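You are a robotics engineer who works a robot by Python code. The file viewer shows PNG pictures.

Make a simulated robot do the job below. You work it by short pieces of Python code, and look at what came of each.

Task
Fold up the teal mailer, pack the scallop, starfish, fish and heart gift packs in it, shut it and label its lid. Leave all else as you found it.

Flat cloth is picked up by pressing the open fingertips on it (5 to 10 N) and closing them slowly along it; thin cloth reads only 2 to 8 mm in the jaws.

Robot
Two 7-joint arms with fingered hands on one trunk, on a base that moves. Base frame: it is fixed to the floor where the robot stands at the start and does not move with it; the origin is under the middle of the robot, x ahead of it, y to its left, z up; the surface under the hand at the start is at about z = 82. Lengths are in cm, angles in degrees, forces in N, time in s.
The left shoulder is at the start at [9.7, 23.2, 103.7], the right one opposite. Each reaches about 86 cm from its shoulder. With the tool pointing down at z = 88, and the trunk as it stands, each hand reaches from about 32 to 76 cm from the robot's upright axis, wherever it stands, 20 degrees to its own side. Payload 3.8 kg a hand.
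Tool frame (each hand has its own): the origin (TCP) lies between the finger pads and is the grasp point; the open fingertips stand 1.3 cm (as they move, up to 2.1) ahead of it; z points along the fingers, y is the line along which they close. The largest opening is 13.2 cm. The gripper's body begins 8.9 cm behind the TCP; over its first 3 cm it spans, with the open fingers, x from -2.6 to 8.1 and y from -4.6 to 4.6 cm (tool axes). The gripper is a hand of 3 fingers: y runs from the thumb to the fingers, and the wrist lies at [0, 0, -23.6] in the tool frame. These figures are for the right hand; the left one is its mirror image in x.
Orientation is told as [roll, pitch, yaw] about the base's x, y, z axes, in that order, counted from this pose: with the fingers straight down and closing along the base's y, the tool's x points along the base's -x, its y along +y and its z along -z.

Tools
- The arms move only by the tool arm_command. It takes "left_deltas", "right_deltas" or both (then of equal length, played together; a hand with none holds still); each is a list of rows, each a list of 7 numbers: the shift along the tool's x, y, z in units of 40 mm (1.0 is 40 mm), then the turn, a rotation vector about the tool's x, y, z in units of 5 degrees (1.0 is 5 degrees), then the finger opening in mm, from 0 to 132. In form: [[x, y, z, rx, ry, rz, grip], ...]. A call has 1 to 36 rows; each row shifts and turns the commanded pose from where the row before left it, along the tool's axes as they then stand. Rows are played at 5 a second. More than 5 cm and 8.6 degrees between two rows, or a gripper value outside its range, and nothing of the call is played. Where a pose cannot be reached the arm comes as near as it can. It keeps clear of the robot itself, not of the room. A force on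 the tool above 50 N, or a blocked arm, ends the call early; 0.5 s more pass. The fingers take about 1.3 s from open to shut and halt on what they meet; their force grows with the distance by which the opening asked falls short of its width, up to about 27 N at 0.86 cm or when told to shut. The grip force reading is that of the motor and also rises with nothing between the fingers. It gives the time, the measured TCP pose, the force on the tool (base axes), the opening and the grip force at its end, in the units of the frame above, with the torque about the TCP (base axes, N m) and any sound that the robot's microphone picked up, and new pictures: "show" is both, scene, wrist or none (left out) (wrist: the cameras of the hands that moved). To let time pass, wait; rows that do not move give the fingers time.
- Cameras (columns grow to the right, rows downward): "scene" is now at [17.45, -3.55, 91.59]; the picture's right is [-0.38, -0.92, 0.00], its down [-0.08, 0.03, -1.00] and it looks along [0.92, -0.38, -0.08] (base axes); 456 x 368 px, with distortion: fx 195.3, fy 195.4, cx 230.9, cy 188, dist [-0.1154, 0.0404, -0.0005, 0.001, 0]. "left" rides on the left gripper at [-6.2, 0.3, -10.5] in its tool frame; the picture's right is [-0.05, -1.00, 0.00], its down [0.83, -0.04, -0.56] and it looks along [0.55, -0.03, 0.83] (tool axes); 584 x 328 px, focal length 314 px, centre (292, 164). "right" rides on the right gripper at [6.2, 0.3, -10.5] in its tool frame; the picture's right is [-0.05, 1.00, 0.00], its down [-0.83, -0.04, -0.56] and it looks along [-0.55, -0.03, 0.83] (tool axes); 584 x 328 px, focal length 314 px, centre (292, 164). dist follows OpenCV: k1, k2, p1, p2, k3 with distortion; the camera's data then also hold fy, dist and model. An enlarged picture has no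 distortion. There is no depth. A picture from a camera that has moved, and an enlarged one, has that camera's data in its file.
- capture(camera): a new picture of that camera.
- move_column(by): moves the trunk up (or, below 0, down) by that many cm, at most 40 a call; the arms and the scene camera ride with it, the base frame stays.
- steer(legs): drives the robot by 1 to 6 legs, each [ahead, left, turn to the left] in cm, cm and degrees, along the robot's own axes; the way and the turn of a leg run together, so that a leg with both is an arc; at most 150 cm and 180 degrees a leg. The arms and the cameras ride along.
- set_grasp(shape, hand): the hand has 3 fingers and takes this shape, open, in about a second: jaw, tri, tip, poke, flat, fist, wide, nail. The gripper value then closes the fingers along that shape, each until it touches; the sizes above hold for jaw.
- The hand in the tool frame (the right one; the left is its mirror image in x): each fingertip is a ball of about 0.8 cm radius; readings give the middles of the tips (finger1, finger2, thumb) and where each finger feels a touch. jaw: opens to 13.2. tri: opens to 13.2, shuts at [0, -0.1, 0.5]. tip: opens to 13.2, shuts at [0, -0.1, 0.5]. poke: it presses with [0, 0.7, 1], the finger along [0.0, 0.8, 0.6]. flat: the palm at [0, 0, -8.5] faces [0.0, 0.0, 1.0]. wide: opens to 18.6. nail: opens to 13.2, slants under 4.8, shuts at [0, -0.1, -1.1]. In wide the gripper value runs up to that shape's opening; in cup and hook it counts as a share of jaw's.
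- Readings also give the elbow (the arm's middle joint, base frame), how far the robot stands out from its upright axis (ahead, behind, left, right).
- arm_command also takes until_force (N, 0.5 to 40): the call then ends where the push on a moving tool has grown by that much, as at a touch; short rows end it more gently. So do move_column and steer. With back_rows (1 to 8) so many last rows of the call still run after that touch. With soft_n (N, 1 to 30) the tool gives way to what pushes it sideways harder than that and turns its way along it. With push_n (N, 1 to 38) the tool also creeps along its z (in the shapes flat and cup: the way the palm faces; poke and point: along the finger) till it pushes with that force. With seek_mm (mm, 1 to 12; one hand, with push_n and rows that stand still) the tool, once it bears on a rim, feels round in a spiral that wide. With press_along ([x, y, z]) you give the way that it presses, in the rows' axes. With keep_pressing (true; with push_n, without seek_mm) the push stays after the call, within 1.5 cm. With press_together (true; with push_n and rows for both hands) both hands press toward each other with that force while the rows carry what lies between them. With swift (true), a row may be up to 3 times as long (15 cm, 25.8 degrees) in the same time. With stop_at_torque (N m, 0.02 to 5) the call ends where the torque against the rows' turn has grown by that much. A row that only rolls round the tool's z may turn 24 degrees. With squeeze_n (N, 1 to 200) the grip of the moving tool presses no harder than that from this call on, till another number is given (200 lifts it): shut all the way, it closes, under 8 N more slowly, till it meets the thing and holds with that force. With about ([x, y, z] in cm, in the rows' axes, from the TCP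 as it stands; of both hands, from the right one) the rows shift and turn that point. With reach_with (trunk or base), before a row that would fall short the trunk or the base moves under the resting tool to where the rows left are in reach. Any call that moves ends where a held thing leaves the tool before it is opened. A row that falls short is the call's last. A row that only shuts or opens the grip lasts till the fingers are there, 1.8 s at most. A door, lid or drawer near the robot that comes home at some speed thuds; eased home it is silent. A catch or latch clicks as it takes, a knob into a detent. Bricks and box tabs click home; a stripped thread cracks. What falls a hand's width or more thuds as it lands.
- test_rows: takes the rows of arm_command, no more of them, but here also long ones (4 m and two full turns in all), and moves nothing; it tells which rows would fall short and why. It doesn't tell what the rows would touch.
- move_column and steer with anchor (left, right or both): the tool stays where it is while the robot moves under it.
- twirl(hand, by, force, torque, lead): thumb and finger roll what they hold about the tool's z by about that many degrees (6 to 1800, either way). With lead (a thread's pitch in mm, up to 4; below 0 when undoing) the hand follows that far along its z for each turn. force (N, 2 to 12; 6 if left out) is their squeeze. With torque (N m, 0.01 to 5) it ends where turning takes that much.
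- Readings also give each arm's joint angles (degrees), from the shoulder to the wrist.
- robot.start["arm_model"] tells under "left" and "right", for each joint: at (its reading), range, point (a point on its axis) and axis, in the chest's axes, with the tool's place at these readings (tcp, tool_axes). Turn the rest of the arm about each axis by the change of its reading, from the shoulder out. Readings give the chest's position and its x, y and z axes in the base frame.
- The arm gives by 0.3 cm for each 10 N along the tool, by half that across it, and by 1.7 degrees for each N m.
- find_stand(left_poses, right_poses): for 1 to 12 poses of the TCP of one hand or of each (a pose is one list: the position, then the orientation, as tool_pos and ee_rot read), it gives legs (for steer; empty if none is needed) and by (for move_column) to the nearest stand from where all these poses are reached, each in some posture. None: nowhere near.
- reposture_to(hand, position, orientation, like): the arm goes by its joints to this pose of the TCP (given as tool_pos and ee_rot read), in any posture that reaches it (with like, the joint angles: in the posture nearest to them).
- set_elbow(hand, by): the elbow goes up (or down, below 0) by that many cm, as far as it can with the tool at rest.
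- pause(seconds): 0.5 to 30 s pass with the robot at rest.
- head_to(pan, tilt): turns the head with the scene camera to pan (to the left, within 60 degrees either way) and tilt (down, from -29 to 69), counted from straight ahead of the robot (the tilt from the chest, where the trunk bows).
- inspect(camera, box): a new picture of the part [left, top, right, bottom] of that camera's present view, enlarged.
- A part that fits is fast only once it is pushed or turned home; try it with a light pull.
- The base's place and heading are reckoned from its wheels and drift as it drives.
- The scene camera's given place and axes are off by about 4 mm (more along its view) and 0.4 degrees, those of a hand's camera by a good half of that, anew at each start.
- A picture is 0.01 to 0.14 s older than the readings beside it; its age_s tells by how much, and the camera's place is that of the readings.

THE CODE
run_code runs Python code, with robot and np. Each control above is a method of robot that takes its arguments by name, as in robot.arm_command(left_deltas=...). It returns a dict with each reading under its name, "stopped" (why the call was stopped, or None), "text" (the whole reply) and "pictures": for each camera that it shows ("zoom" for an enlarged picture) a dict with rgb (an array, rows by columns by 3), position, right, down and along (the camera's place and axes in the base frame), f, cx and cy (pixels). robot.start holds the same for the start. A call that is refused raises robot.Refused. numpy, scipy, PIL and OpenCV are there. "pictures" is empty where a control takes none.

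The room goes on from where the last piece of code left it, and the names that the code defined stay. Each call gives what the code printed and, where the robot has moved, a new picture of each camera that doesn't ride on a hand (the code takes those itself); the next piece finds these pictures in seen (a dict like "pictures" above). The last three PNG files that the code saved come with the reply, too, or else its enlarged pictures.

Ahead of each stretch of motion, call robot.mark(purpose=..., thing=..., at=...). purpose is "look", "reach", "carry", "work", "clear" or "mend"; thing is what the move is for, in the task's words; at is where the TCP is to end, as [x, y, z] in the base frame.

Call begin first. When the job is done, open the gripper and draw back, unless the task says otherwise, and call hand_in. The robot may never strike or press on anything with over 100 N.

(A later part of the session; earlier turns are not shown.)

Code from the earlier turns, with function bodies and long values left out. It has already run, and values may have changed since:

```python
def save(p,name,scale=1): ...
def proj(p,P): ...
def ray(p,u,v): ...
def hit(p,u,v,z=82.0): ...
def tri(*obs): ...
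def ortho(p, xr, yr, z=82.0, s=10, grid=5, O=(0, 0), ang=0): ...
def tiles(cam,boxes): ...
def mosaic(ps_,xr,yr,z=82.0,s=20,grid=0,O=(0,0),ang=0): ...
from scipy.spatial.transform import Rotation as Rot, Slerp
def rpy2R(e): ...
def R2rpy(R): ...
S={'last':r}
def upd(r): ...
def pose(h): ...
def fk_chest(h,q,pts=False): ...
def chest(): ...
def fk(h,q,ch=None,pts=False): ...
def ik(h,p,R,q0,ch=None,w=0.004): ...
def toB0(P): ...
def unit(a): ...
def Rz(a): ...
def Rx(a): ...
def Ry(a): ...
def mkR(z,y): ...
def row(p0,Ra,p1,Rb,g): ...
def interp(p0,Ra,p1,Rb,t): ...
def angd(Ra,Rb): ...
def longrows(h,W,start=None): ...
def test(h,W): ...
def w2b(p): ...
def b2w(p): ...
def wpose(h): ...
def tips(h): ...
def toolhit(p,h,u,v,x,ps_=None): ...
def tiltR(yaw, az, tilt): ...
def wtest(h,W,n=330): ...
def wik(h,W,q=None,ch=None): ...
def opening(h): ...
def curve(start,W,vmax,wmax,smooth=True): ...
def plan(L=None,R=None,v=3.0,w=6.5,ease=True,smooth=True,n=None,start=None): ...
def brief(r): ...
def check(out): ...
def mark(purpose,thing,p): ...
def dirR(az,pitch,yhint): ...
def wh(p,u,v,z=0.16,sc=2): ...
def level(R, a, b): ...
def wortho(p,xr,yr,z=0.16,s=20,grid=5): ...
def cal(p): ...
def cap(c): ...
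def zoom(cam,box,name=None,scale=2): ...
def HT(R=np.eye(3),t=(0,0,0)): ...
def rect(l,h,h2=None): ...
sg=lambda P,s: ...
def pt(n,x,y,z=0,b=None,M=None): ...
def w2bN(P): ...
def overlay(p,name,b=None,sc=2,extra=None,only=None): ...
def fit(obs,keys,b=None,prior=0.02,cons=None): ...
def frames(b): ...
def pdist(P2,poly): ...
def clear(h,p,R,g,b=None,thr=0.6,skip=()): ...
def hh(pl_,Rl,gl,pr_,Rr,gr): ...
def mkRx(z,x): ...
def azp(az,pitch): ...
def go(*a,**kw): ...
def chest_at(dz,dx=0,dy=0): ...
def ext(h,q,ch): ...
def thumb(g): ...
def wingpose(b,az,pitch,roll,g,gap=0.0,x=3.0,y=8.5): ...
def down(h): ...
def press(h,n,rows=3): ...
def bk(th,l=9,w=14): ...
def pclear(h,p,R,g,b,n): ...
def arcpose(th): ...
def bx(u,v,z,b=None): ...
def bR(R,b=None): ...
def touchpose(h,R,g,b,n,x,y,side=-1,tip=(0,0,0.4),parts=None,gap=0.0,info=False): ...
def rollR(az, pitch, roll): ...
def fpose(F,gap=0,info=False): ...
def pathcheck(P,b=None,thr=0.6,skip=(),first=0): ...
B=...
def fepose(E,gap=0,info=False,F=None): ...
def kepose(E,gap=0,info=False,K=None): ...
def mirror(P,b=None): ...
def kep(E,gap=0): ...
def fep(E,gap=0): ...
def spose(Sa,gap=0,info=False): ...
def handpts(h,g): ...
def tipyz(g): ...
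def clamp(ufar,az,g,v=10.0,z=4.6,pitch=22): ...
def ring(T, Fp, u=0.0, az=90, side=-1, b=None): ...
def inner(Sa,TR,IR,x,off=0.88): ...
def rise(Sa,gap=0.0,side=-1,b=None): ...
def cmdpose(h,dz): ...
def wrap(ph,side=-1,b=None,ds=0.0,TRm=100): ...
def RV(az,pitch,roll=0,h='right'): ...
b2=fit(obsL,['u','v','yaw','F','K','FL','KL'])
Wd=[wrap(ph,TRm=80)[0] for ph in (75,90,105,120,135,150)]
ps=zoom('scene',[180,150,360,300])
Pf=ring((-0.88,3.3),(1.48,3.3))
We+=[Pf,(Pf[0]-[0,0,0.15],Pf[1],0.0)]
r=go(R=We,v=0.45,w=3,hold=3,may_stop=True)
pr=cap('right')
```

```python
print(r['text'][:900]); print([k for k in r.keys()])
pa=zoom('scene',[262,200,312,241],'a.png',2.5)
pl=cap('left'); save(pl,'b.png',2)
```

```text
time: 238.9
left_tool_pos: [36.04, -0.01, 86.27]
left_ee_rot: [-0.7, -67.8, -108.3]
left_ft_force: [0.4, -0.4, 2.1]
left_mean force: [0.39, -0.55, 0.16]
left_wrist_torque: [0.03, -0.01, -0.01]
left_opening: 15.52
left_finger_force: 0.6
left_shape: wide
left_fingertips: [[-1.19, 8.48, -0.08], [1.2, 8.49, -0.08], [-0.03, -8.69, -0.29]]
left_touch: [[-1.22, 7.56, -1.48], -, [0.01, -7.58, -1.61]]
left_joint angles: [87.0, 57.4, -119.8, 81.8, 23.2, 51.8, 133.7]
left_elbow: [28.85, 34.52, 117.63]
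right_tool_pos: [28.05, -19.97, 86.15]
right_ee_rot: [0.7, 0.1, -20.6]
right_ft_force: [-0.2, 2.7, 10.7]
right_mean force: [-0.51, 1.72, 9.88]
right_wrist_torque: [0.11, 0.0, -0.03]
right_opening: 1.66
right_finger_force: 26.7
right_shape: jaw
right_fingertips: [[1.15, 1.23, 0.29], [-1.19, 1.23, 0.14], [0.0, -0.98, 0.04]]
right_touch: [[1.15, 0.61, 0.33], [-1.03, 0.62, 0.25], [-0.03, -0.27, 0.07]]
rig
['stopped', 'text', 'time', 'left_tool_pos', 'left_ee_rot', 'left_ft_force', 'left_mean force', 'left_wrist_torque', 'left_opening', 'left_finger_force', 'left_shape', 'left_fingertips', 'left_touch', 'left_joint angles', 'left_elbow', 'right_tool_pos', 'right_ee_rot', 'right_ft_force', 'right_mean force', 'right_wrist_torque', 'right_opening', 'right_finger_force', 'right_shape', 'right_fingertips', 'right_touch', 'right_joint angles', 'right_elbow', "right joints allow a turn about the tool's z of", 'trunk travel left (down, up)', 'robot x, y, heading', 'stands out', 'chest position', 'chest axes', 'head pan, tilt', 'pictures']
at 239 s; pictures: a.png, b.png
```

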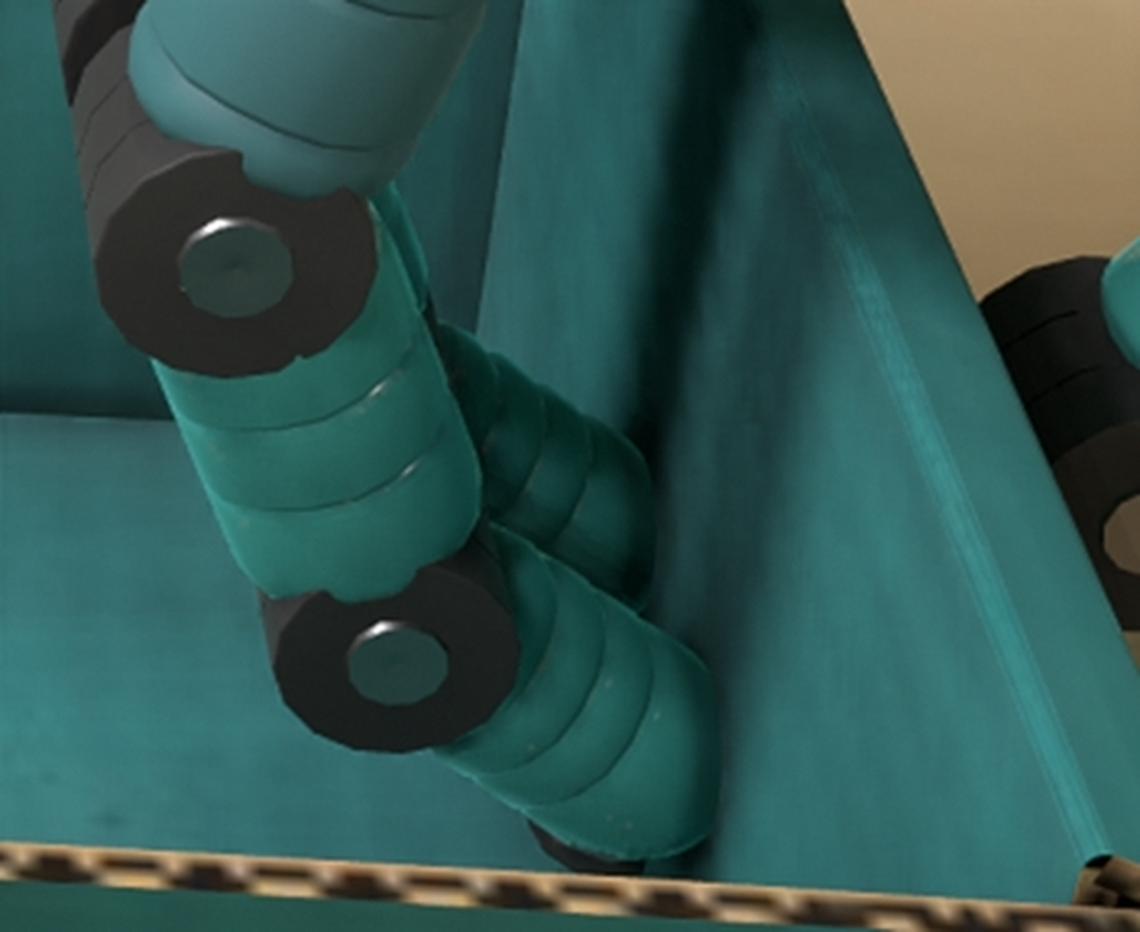

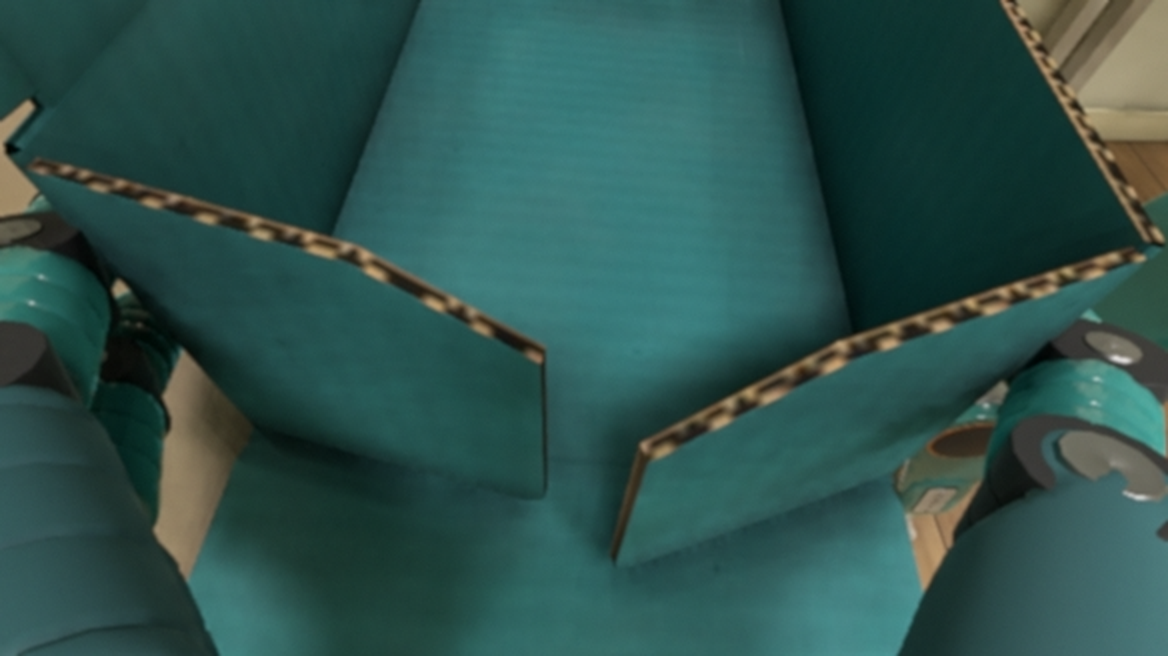

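```python
mark('work','inner wall of the right side of the teal mailer',wpose('right')[0]-[0,0,0.8])
r=upd(robot.arm_command(right_deltas=[[0,0,0,0,0,0,0]]*6,push_n=30)); brief(r)
print(r['right_fingertips']); print([l for l in r['text'].split('\n') if 'sound' in l.lower() or 'click' in l.lower()])
pa=zoom('scene',[260,195,340,290],'b.png',2.5)
```

```text
t=240.3 stopped=None
 L p=[-11.79, 11.59, 4.4] z=[-0.04, -0.92, -0.38] y=[1.0, -0.05, -0.0] F=[2.5, -0.5, 0.2] open=15.51 gf=0.5
 R p=[-13.56, -9.84, 3.98] z=[0.01, 0.01, -1.0] y=[0.07, 1.0, 0.01] F=[-1.9, -1.7, 28.4] open=1.71 gf=27.0
  left_mean force: [1.2, -0.65, 0.53]
  left_touch: [[-1.23, 7.4, -1.58], None, [-0.07, -7.71, -1.66]]
  right_mean force: [-2.87, -0.22, 25.19]
  right_touch: [[1.18, 0.61, 0.16], [-1.13, 0.61, 0.21], [0.04, -0.31, 0.01]]
  right joints allow a turn about the tool's z of: [200.0, -160.0]
[[1.2, 1.19, 0.16], [-1.08, 1.18, 0.19], [0.07, -0.89, -0.01]]
[]
at 240 s; pictures: scene, b.png
```

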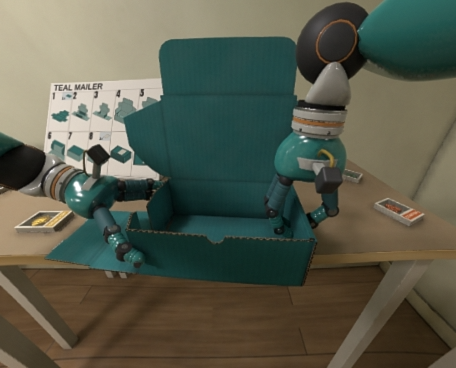

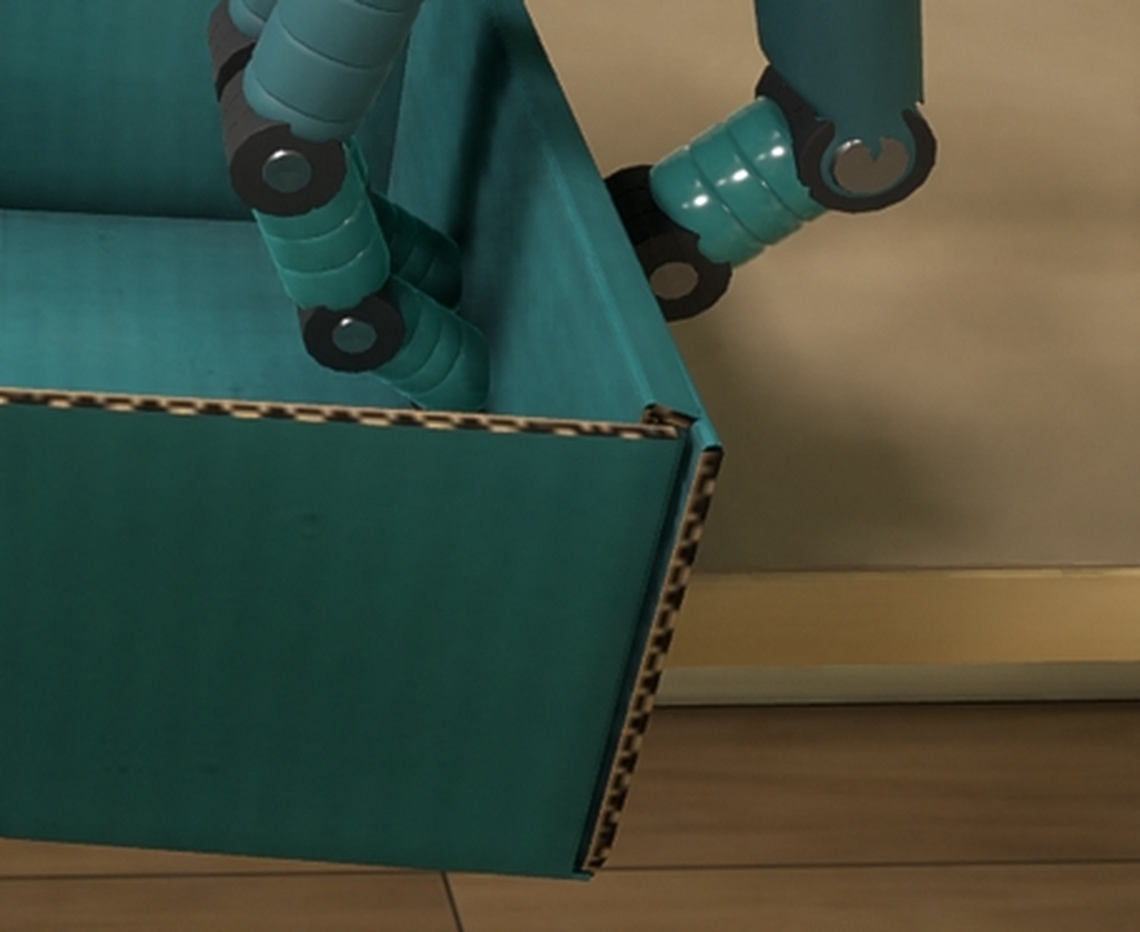

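```python
pL,RL=wpose('left'); c=pL+RL@np.array([-0.6,0,-1.6])
best=None
for s in (1,-1):
    Q=Rot.from_rotvec(RL[:,1]*np.radians(7*s)).as_matrix()
    if (Q@RL)[2,2]>RL[2,2]: best=(c+Q@(pL-c),Q@RL,S['g']['left'])
mark('look','tabs of the teal mailer',best[0])
r=go(L=[best],w=2.5,may_stop=True)
pl=cap('left'); save(pl,'a.png',2)
pz=zoom('left',[200,0,400,112],'b.png',2.3)
```

```text
t=242.3 stopped=None
 L p=[-11.75, 11.37, 4.73] z=[-0.04, -0.96, -0.26] y=[1.0, -0.04, -0.0] F=[-0.2, 2.2, -0.9] open=15.50 gf=1.0
 R p=[-13.56, -9.85, 3.97] z=[0.01, 0.01, -1.0] y=[0.07, 1.0, 0.01] F=[-1.3, -1.6, 26.5] open=1.71 gf=27.1
  left_touch: [[-1.25, 7.41, -1.56], None, [0.0, -7.7, -1.69]]
  right_touch: [[1.11, 0.69, 0.21], [-1.21, 0.56, 0.25], [-0.01, -0.34, 0.0]]
  left joints allow a turn about the tool's z of: [350.0, -50.0]
at 242 s; pictures: scene, a.png, b.png
```

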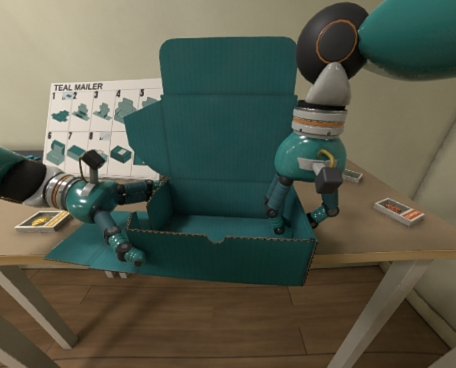

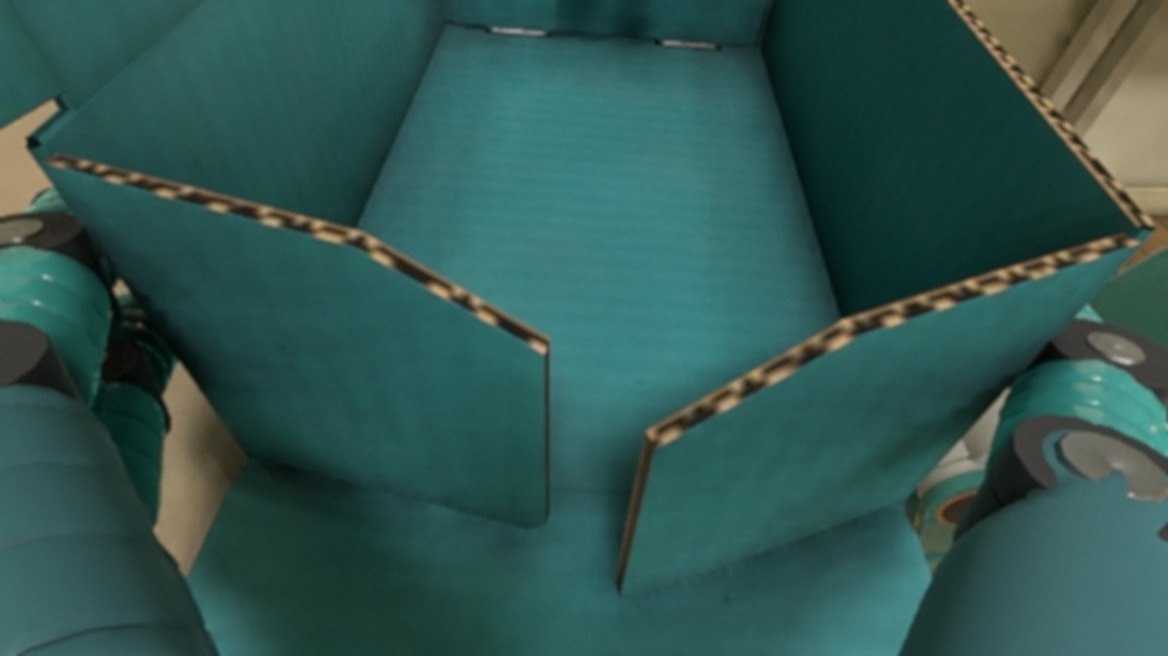

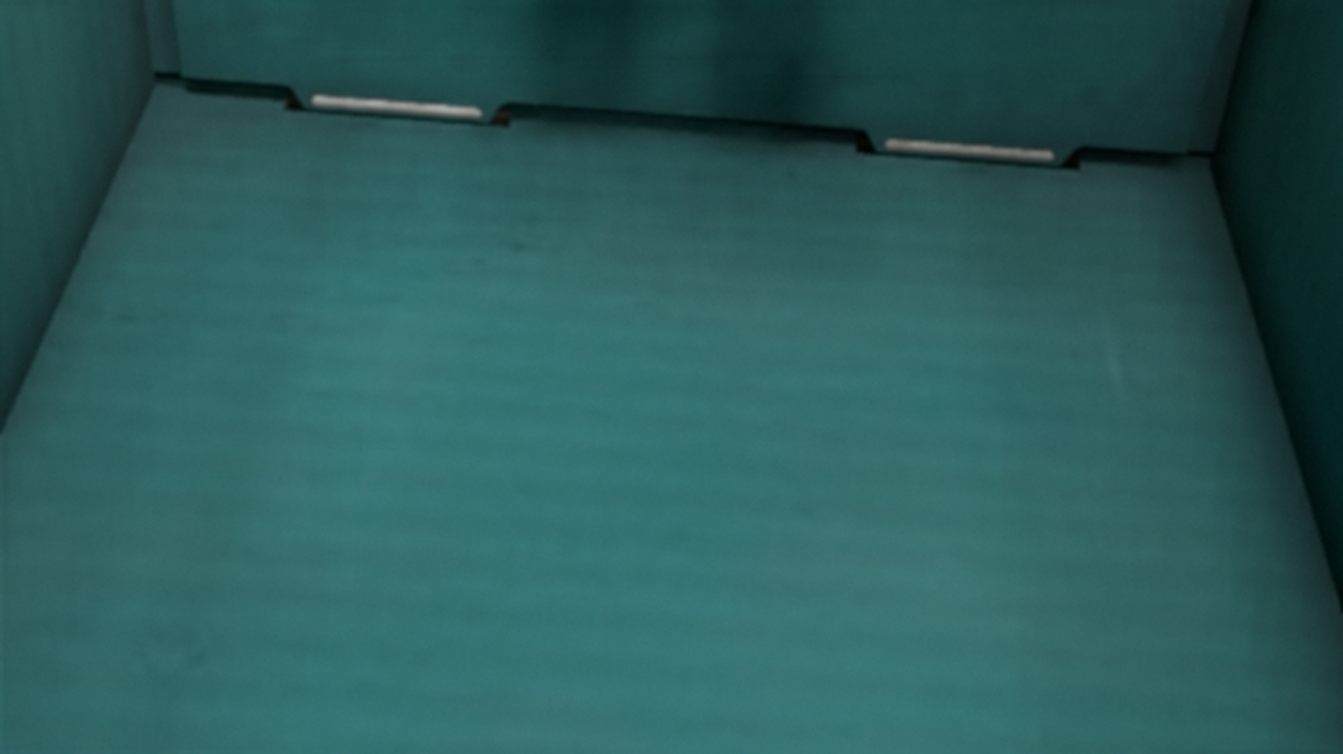

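```python
pz1=zoom('left',[215,0,305,50],'a.png',2.3)
pz2=zoom('left',[305,0,395,50],'b.png',2.3)
pz3=zoom('scene',[300,228,330,252],'c.png',2.3)
```

```text
at 242 s; pictures: a.png, b.png, c.png
```

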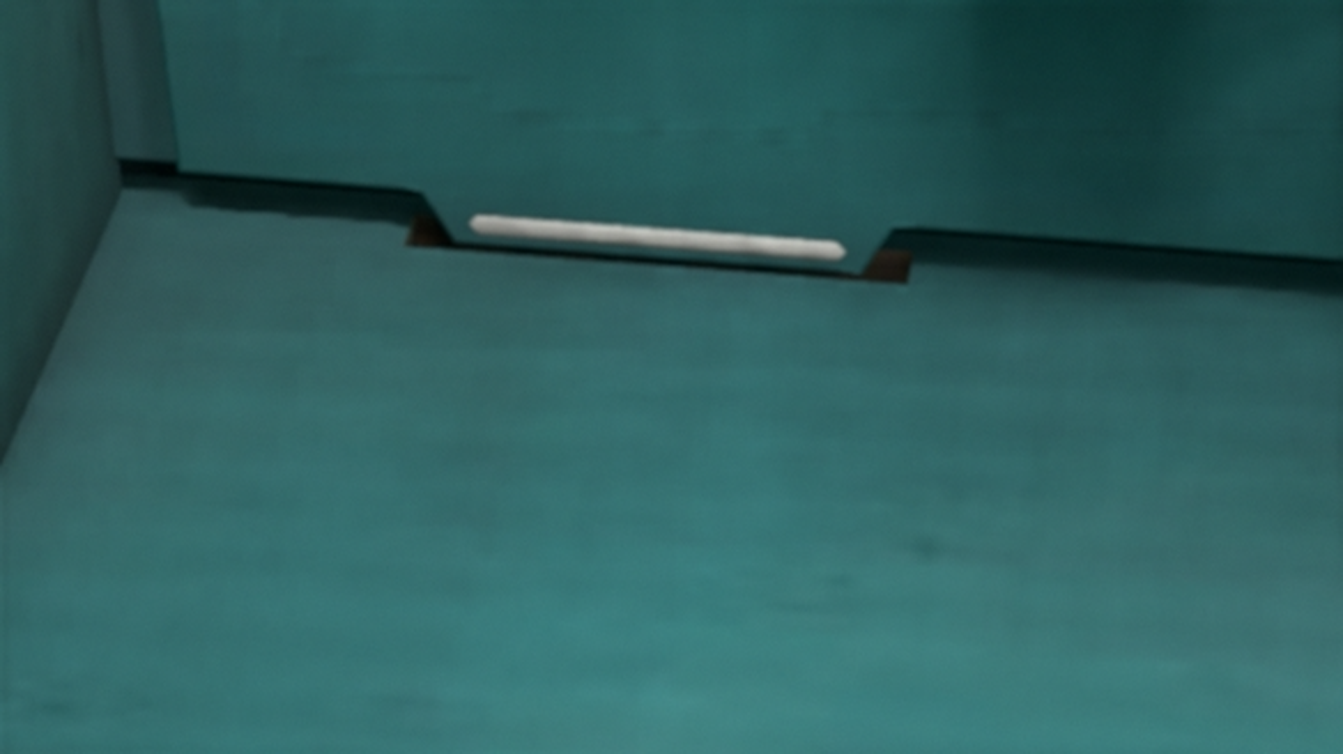

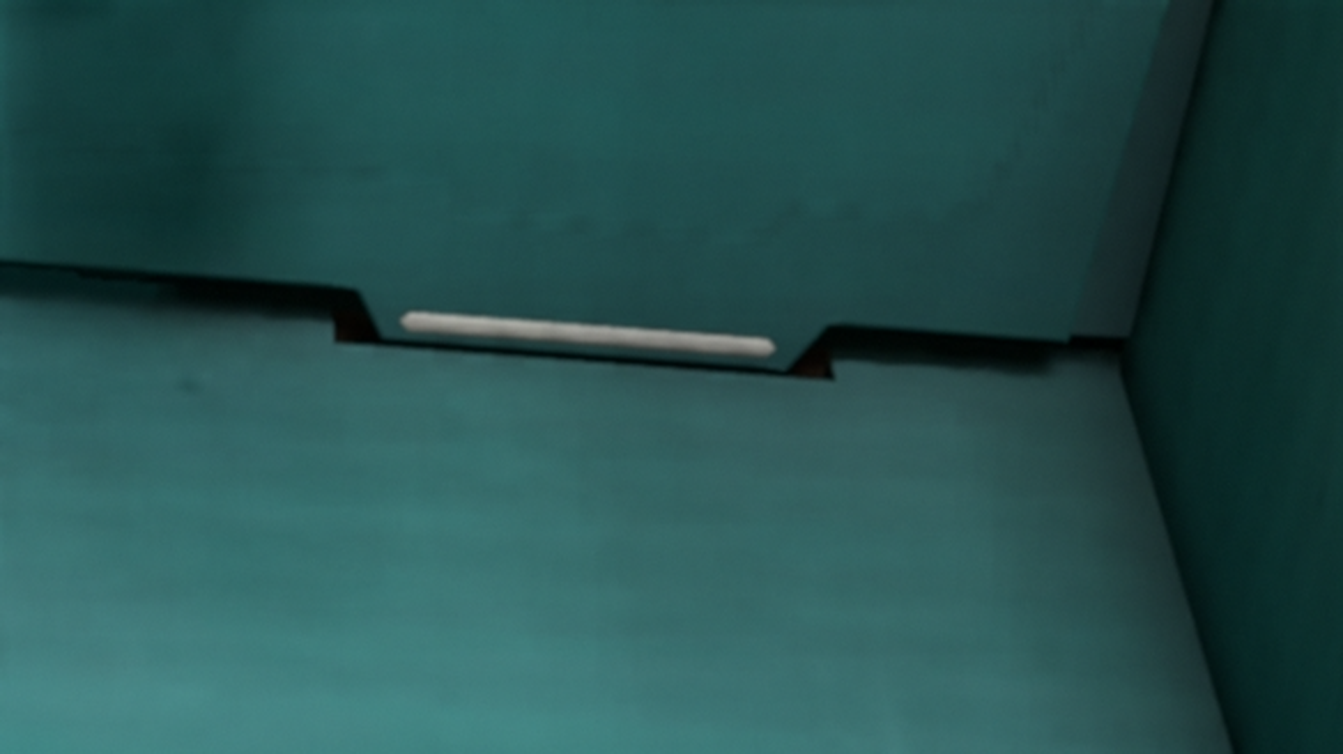

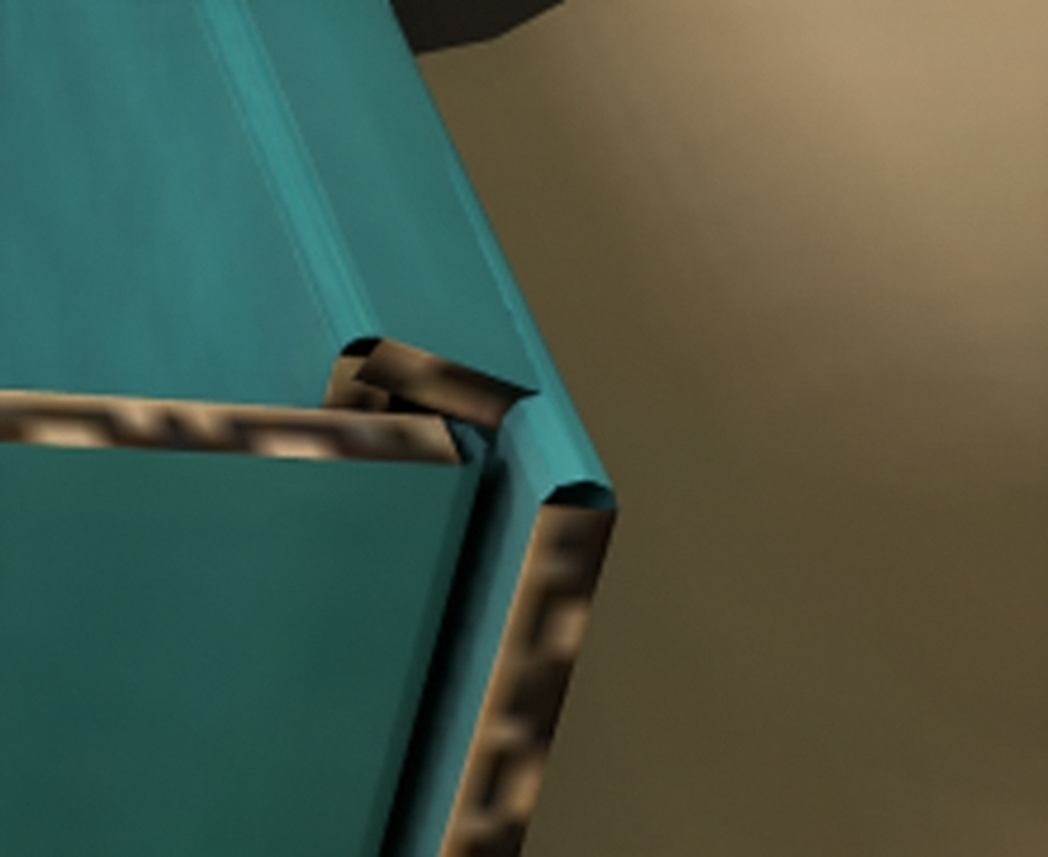

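```python
mark('work','inner wall of the right side of the teal mailer',wpose('right')[0]-[0,0,1.0])
r=upd(robot.arm_command(right_deltas=[[0,0,0,0,0,0,0]]*7,push_n=33,squeeze_n=15)); brief(r)
print(r['right_fingertips']); print([l for l in r['text'].split('\n') if 'sound' in l.lower() or 'click' in l.lower()])
pz1=zoom('left',[215,0,395,60],'a.png',2.3)
pz3=zoom('scene',[270,200,330,252],'c.png',2.3)
```

```text
t=244.2 stopped=None
 L p=[-11.71, 11.38, 4.73] z=[-0.04, -0.96, -0.26] y=[1.0, -0.04, -0.0] F=[-0.4, 2.2, -0.9] open=15.37 gf=0.5
 R p=[-13.33, -9.71, 1.41] z=[0.01, 0.01, -1.0] y=[0.07, 1.0, 0.01] F=[-2.1, -0.9, 25.6] open=1.72 gf=14.9
  left_mean force: [-0.1, 1.57, -0.55]
  left_touch: [[-1.26, 7.41, -1.49], None, [0.02, -7.72, -1.71]]
  right_mean force: [-0.96, -0.23, 17.77]
  right_touch: [[1.22, 0.7, 0.74], [-1.18, 0.75, 0.71], [0.0, -0.45, 0.1]]
  right joints allow a turn about the tool's z of: [200.0, -160.0]
[[1.2, 1.06, 0.2], [-1.08, 1.18, 0.19], [0.0, -1.11, 0.12]]
[]
at 244 s; pictures: scene, a.png, c.png
```

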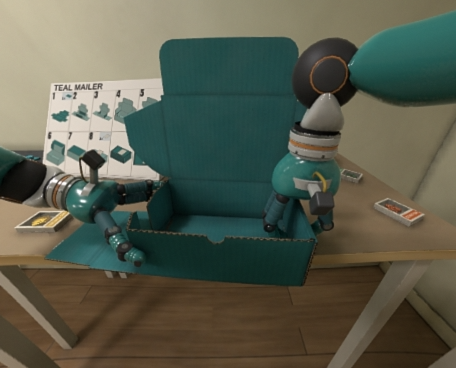

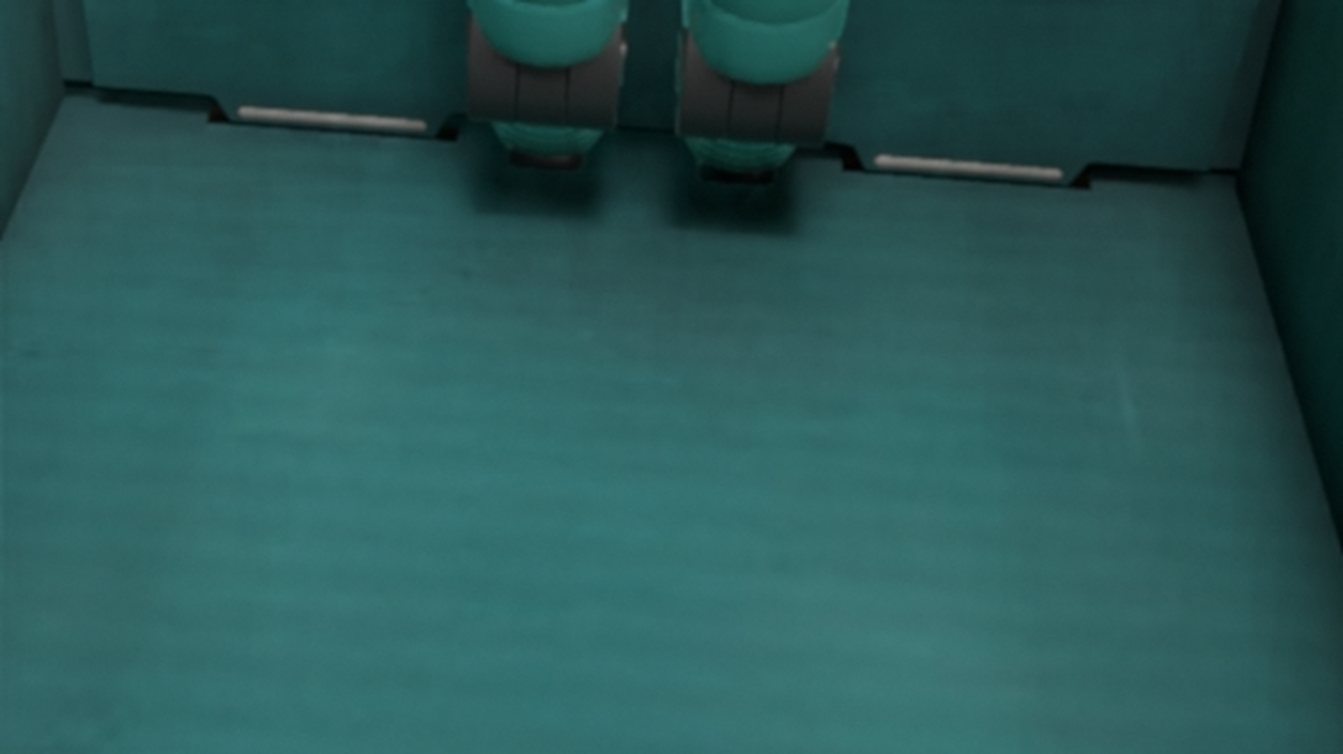

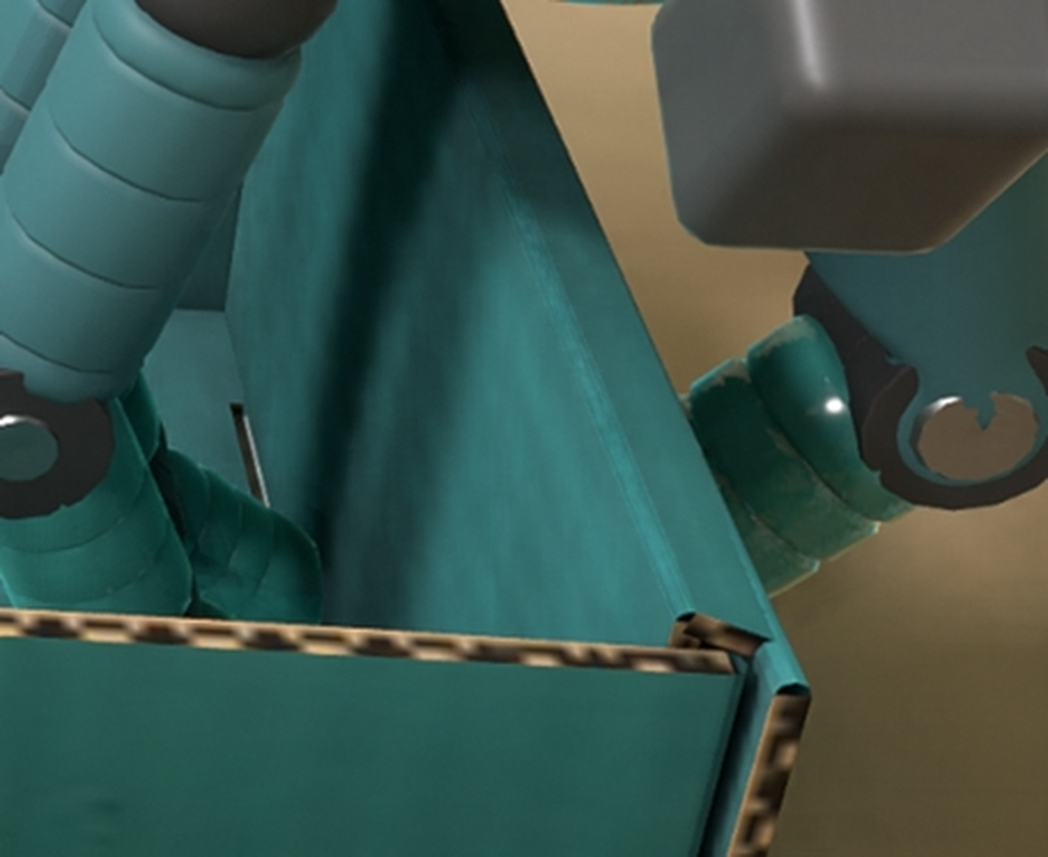

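```python
pz3=zoom('scene',[277,215,293,233],'a.png',2.3)
pz1=zoom('left',[215,0,305,50],'b.png',2.3)
pr=cap('right'); save(pr,'c.png',2)
print(pz3['rgb'].shape,pz3['f'],b2w(pz3['position']))
```

```text
(373, 456, 3) 2824.8 [-37.55293647   0.18340876  24.1       ]
at 244 s; pictures: a.png, b.png, c.png
```

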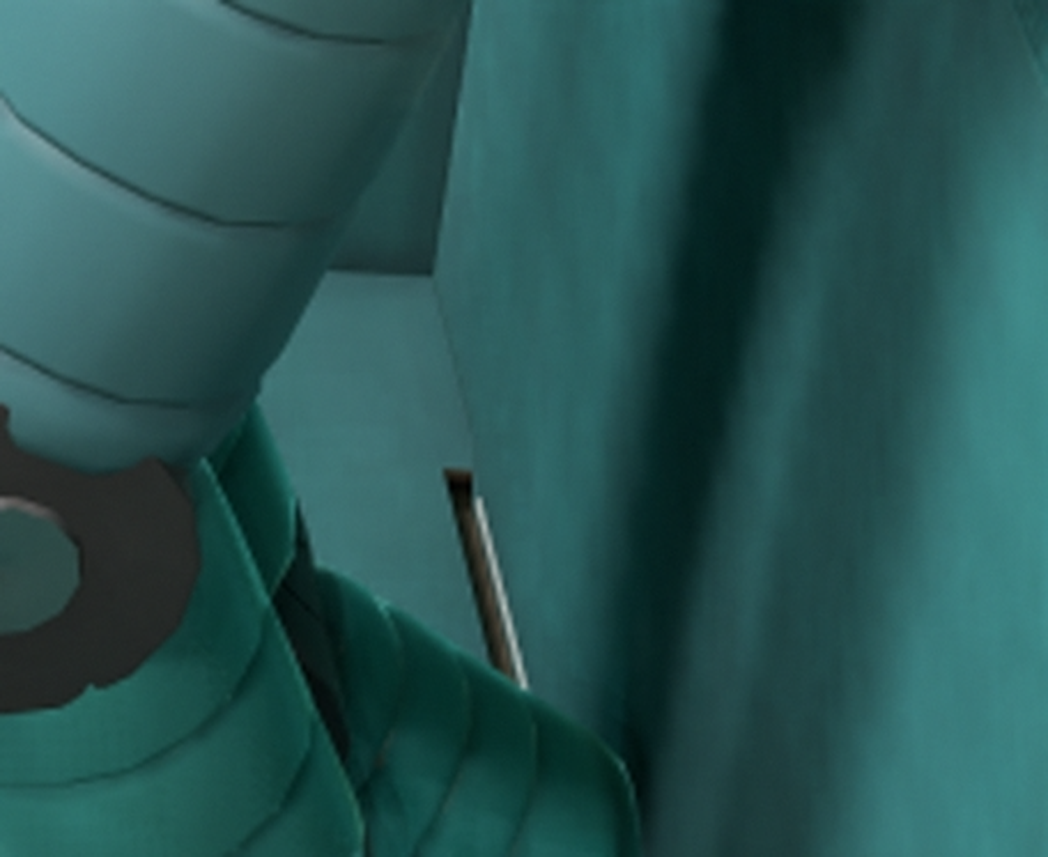

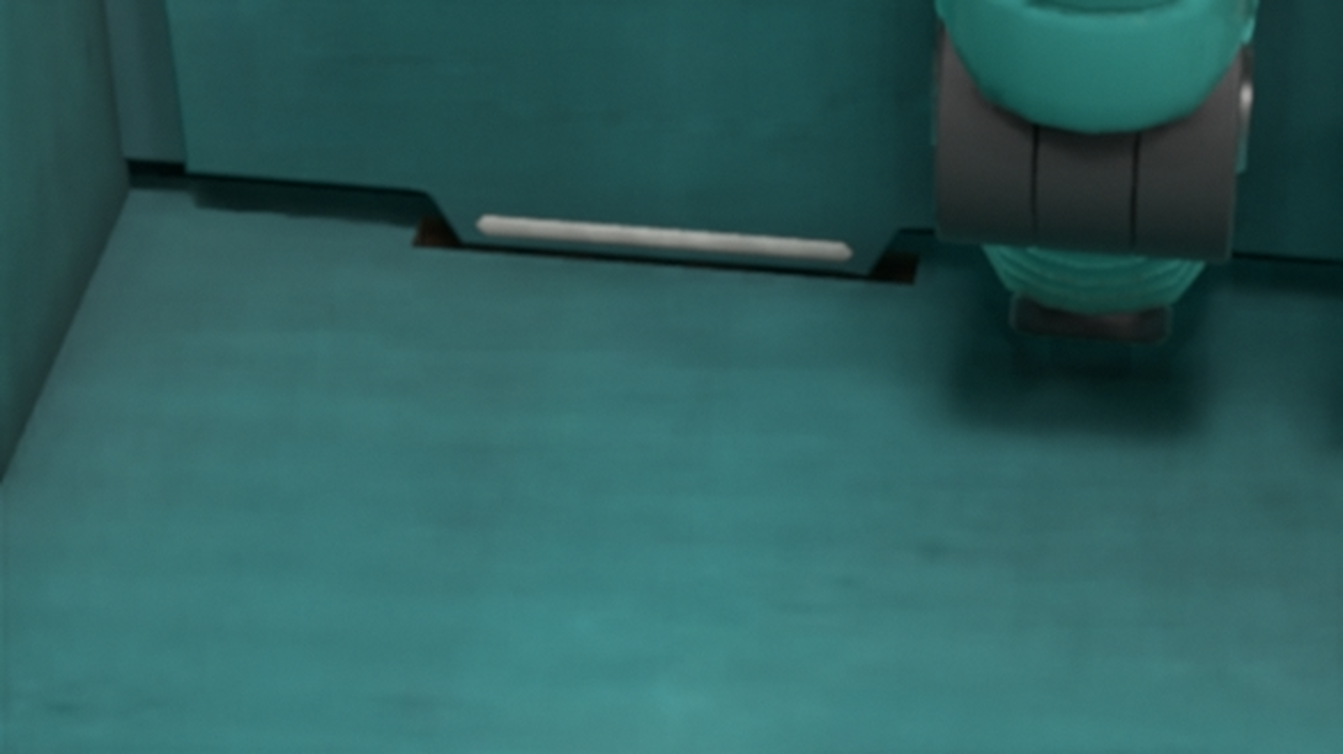

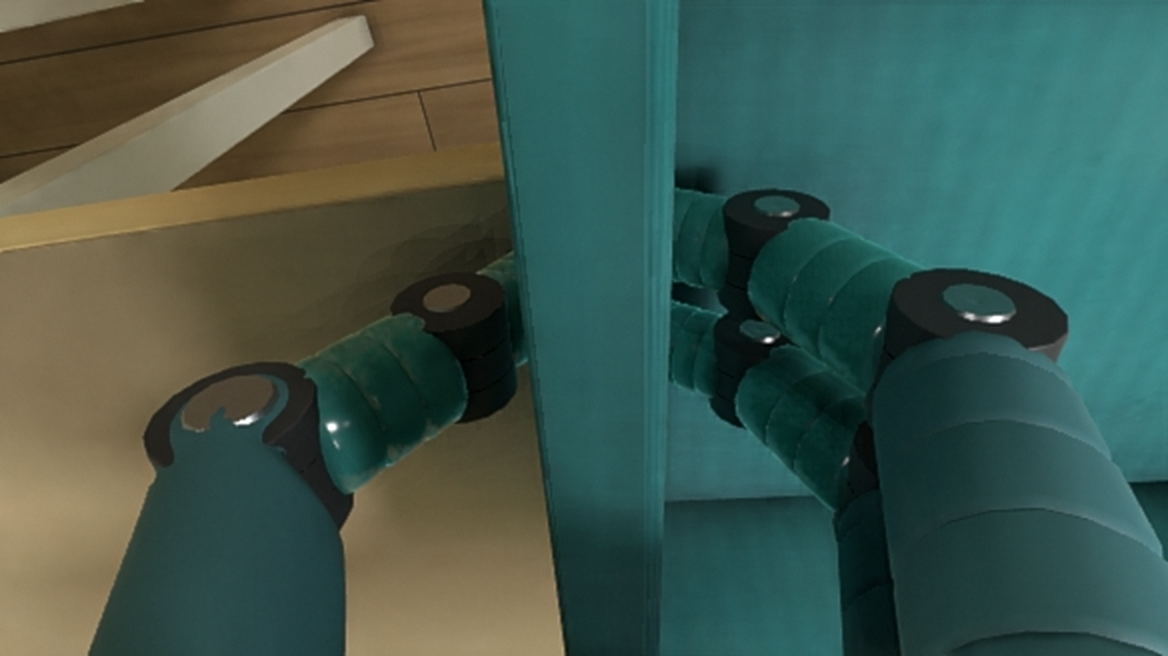

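```python
mark('work','inner wall of the right side of the teal mailer',wpose('right')[0])
r=upd(robot.arm_command(right_deltas=[[0,0,-0.1,0,0,0,6],[0,0,-0.08,0,0,0,9],[0,0,-0.04,0,0,0,11],[0,0,0,0,0,0,11],[0,0,0,0,0,0,11]],squeeze_n=200)); S['g']['right']=1.1; brief(r)
print(r['right_fingertips']); print([l for l in r['text'].split('\n') if 'sound' in l.lower() or 'click' in l.lower()])
pz1=zoom('left',[215,0,395,60],'a.png',2.3)
pz3=zoom('scene',[270,200,330,252],'c.png',2.3)
```

```text
t=245.7 stopped=None
 L p=[-11.55, 11.3, 4.81] z=[-0.04, -0.96, -0.26] y=[1.0, -0.04, 0.0] F=[-0.0, 0.4, -0.1] open=15.37 gf=0.7
 R p=[-13.46, -9.67, 1.46] z=[0.0, 0.01, -1.0] y=[0.07, 1.0, 0.01] F=[-0.0, 1.2, 8.8] open=1.41 gf=11.2
  left_mean force: [0.1, 1.24, -0.48]
  left_touch: [[-1.23, 7.41, -1.52], None, [0.01, -7.68, -1.69]]
  right_mean force: [0.56, 1.14, 8.54]
  right_touch: [[1.31, 0.68, 0.53], [-1.08, 0.58, 0.58], [-0.02, -0.33, 0.18]]
  right joints allow a turn about the tool's z of: [200.0, -160.0]
[[1.18, 1.13, 0.32], [-1.21, 1.14, 0.29], [-0.01, -1.03, 0.24]]
[]
at 246 s; pictures: scene, a.png, c.png
```

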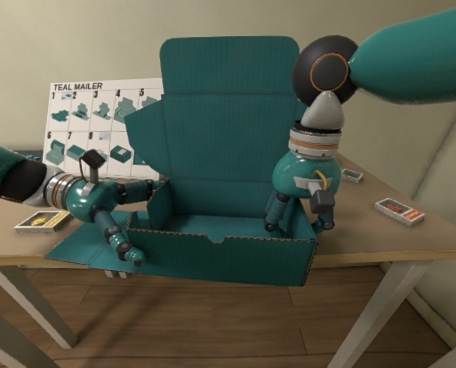

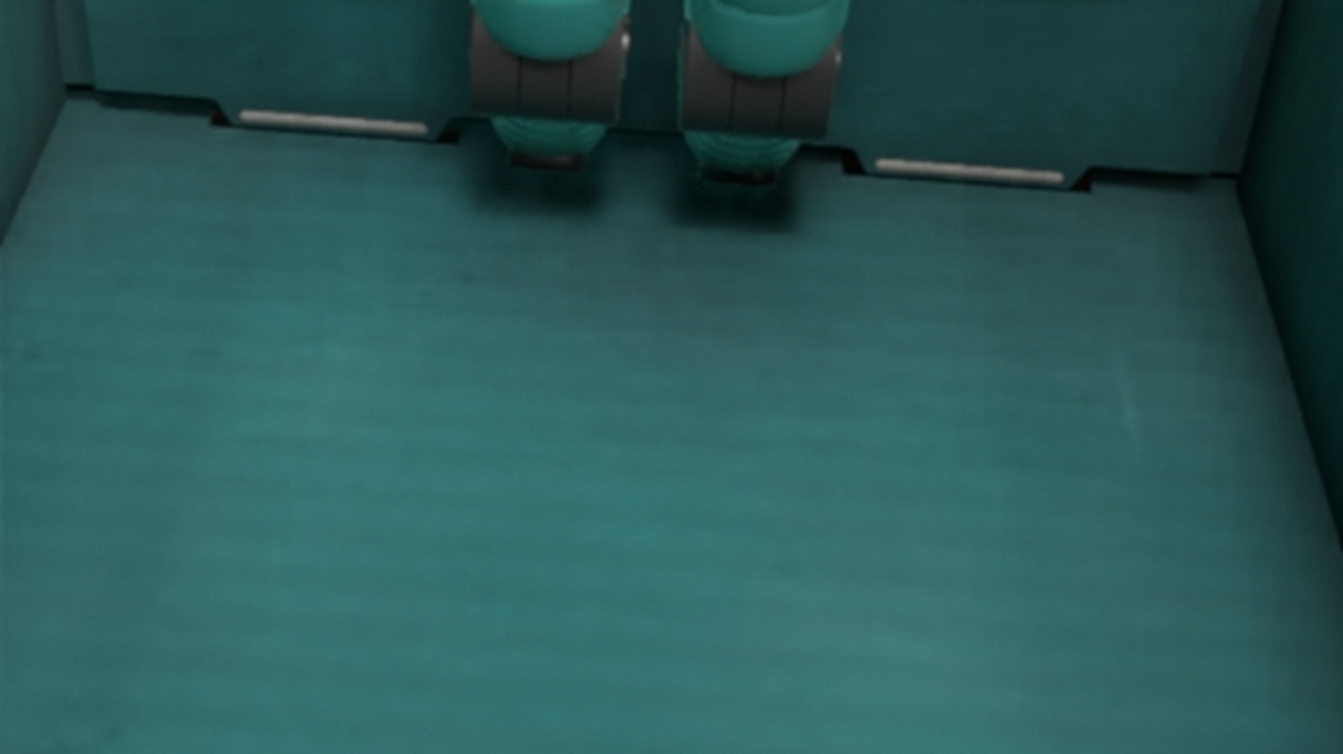

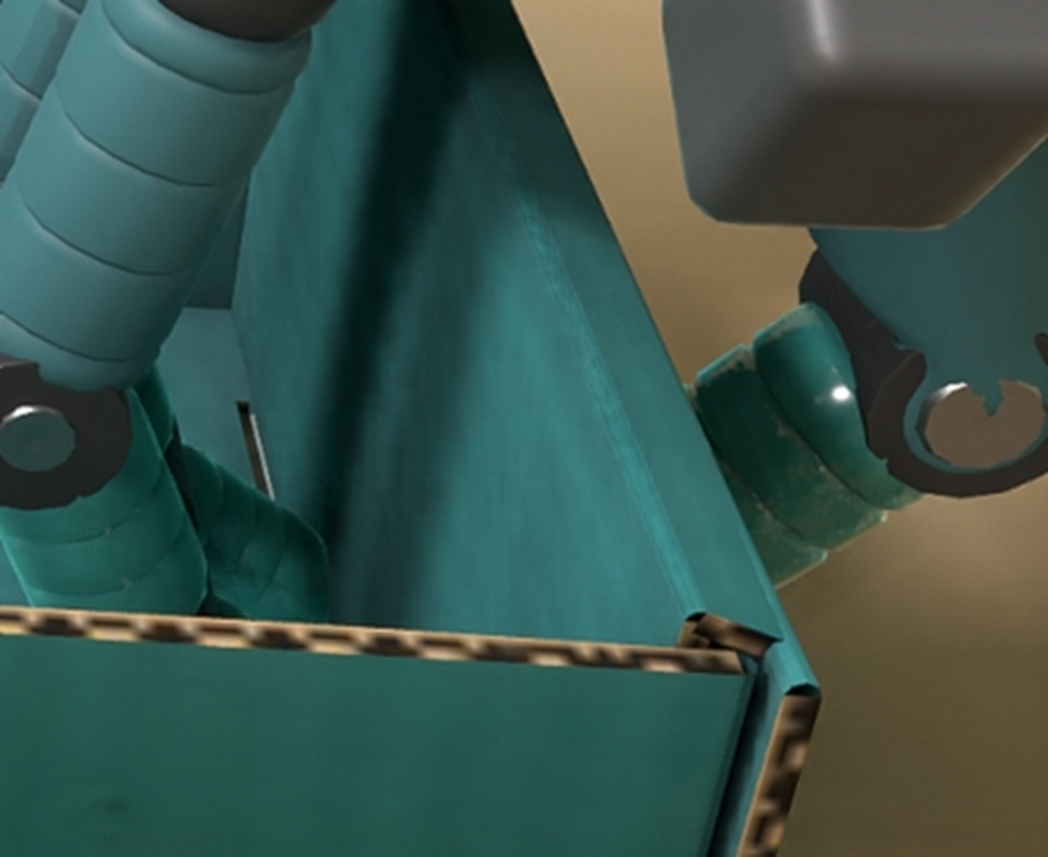

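```python
r=upd(robot.arm_command(right_deltas=[[0,0,-0.05,0,0,0,15],[0,0,-0.05,0,0,0,18],[0,0,-0.02,0,0,0,18],[0,0,0,0,0,0,18]])); S['g']['right']=1.8; brief(r)
print(r['right_fingertips']); print([l for l in r['text'].split('\n') if 'sound' in l.lower() or 'click' in l.lower()])
pz1=zoom('left',[215,0,395,60],'a.png',2.3)
pz3=zoom('scene',[270,200,330,252],'c.png',2.3)
```

```text
t=247.0 stopped=None
 L p=[-11.48, 11.32, 4.69] z=[-0.04, -0.96, -0.26] y=[1.0, -0.04, -0.0] F=[-0.4, -0.5, -0.3] open=15.32 gf=0.2
 R p=[-13.61, -9.89, 1.7] z=[-0.0, 0.0, -1.0] y=[0.08, 1.0, 0.0] F=[0.6, 1.3, -0.7] open=1.86 gf=0.0
  left_touch: [[-1.18, 7.58, -1.33], None, [-0.03, -7.61, -1.61]]
  right_touch: [[1.21, 0.59, 0.38], [-1.12, 0.62, 0.29], [0.0, -0.41, 0.2]]
  right joints allow a turn about the tool's z of: [200.0, -160.0]
[[1.29, 1.26, 0.29], [-1.22, 1.31, 0.28], [-0.04, -1.33, 0.14]]
[]
at 247 s; pictures: scene, a.png, c.png
```

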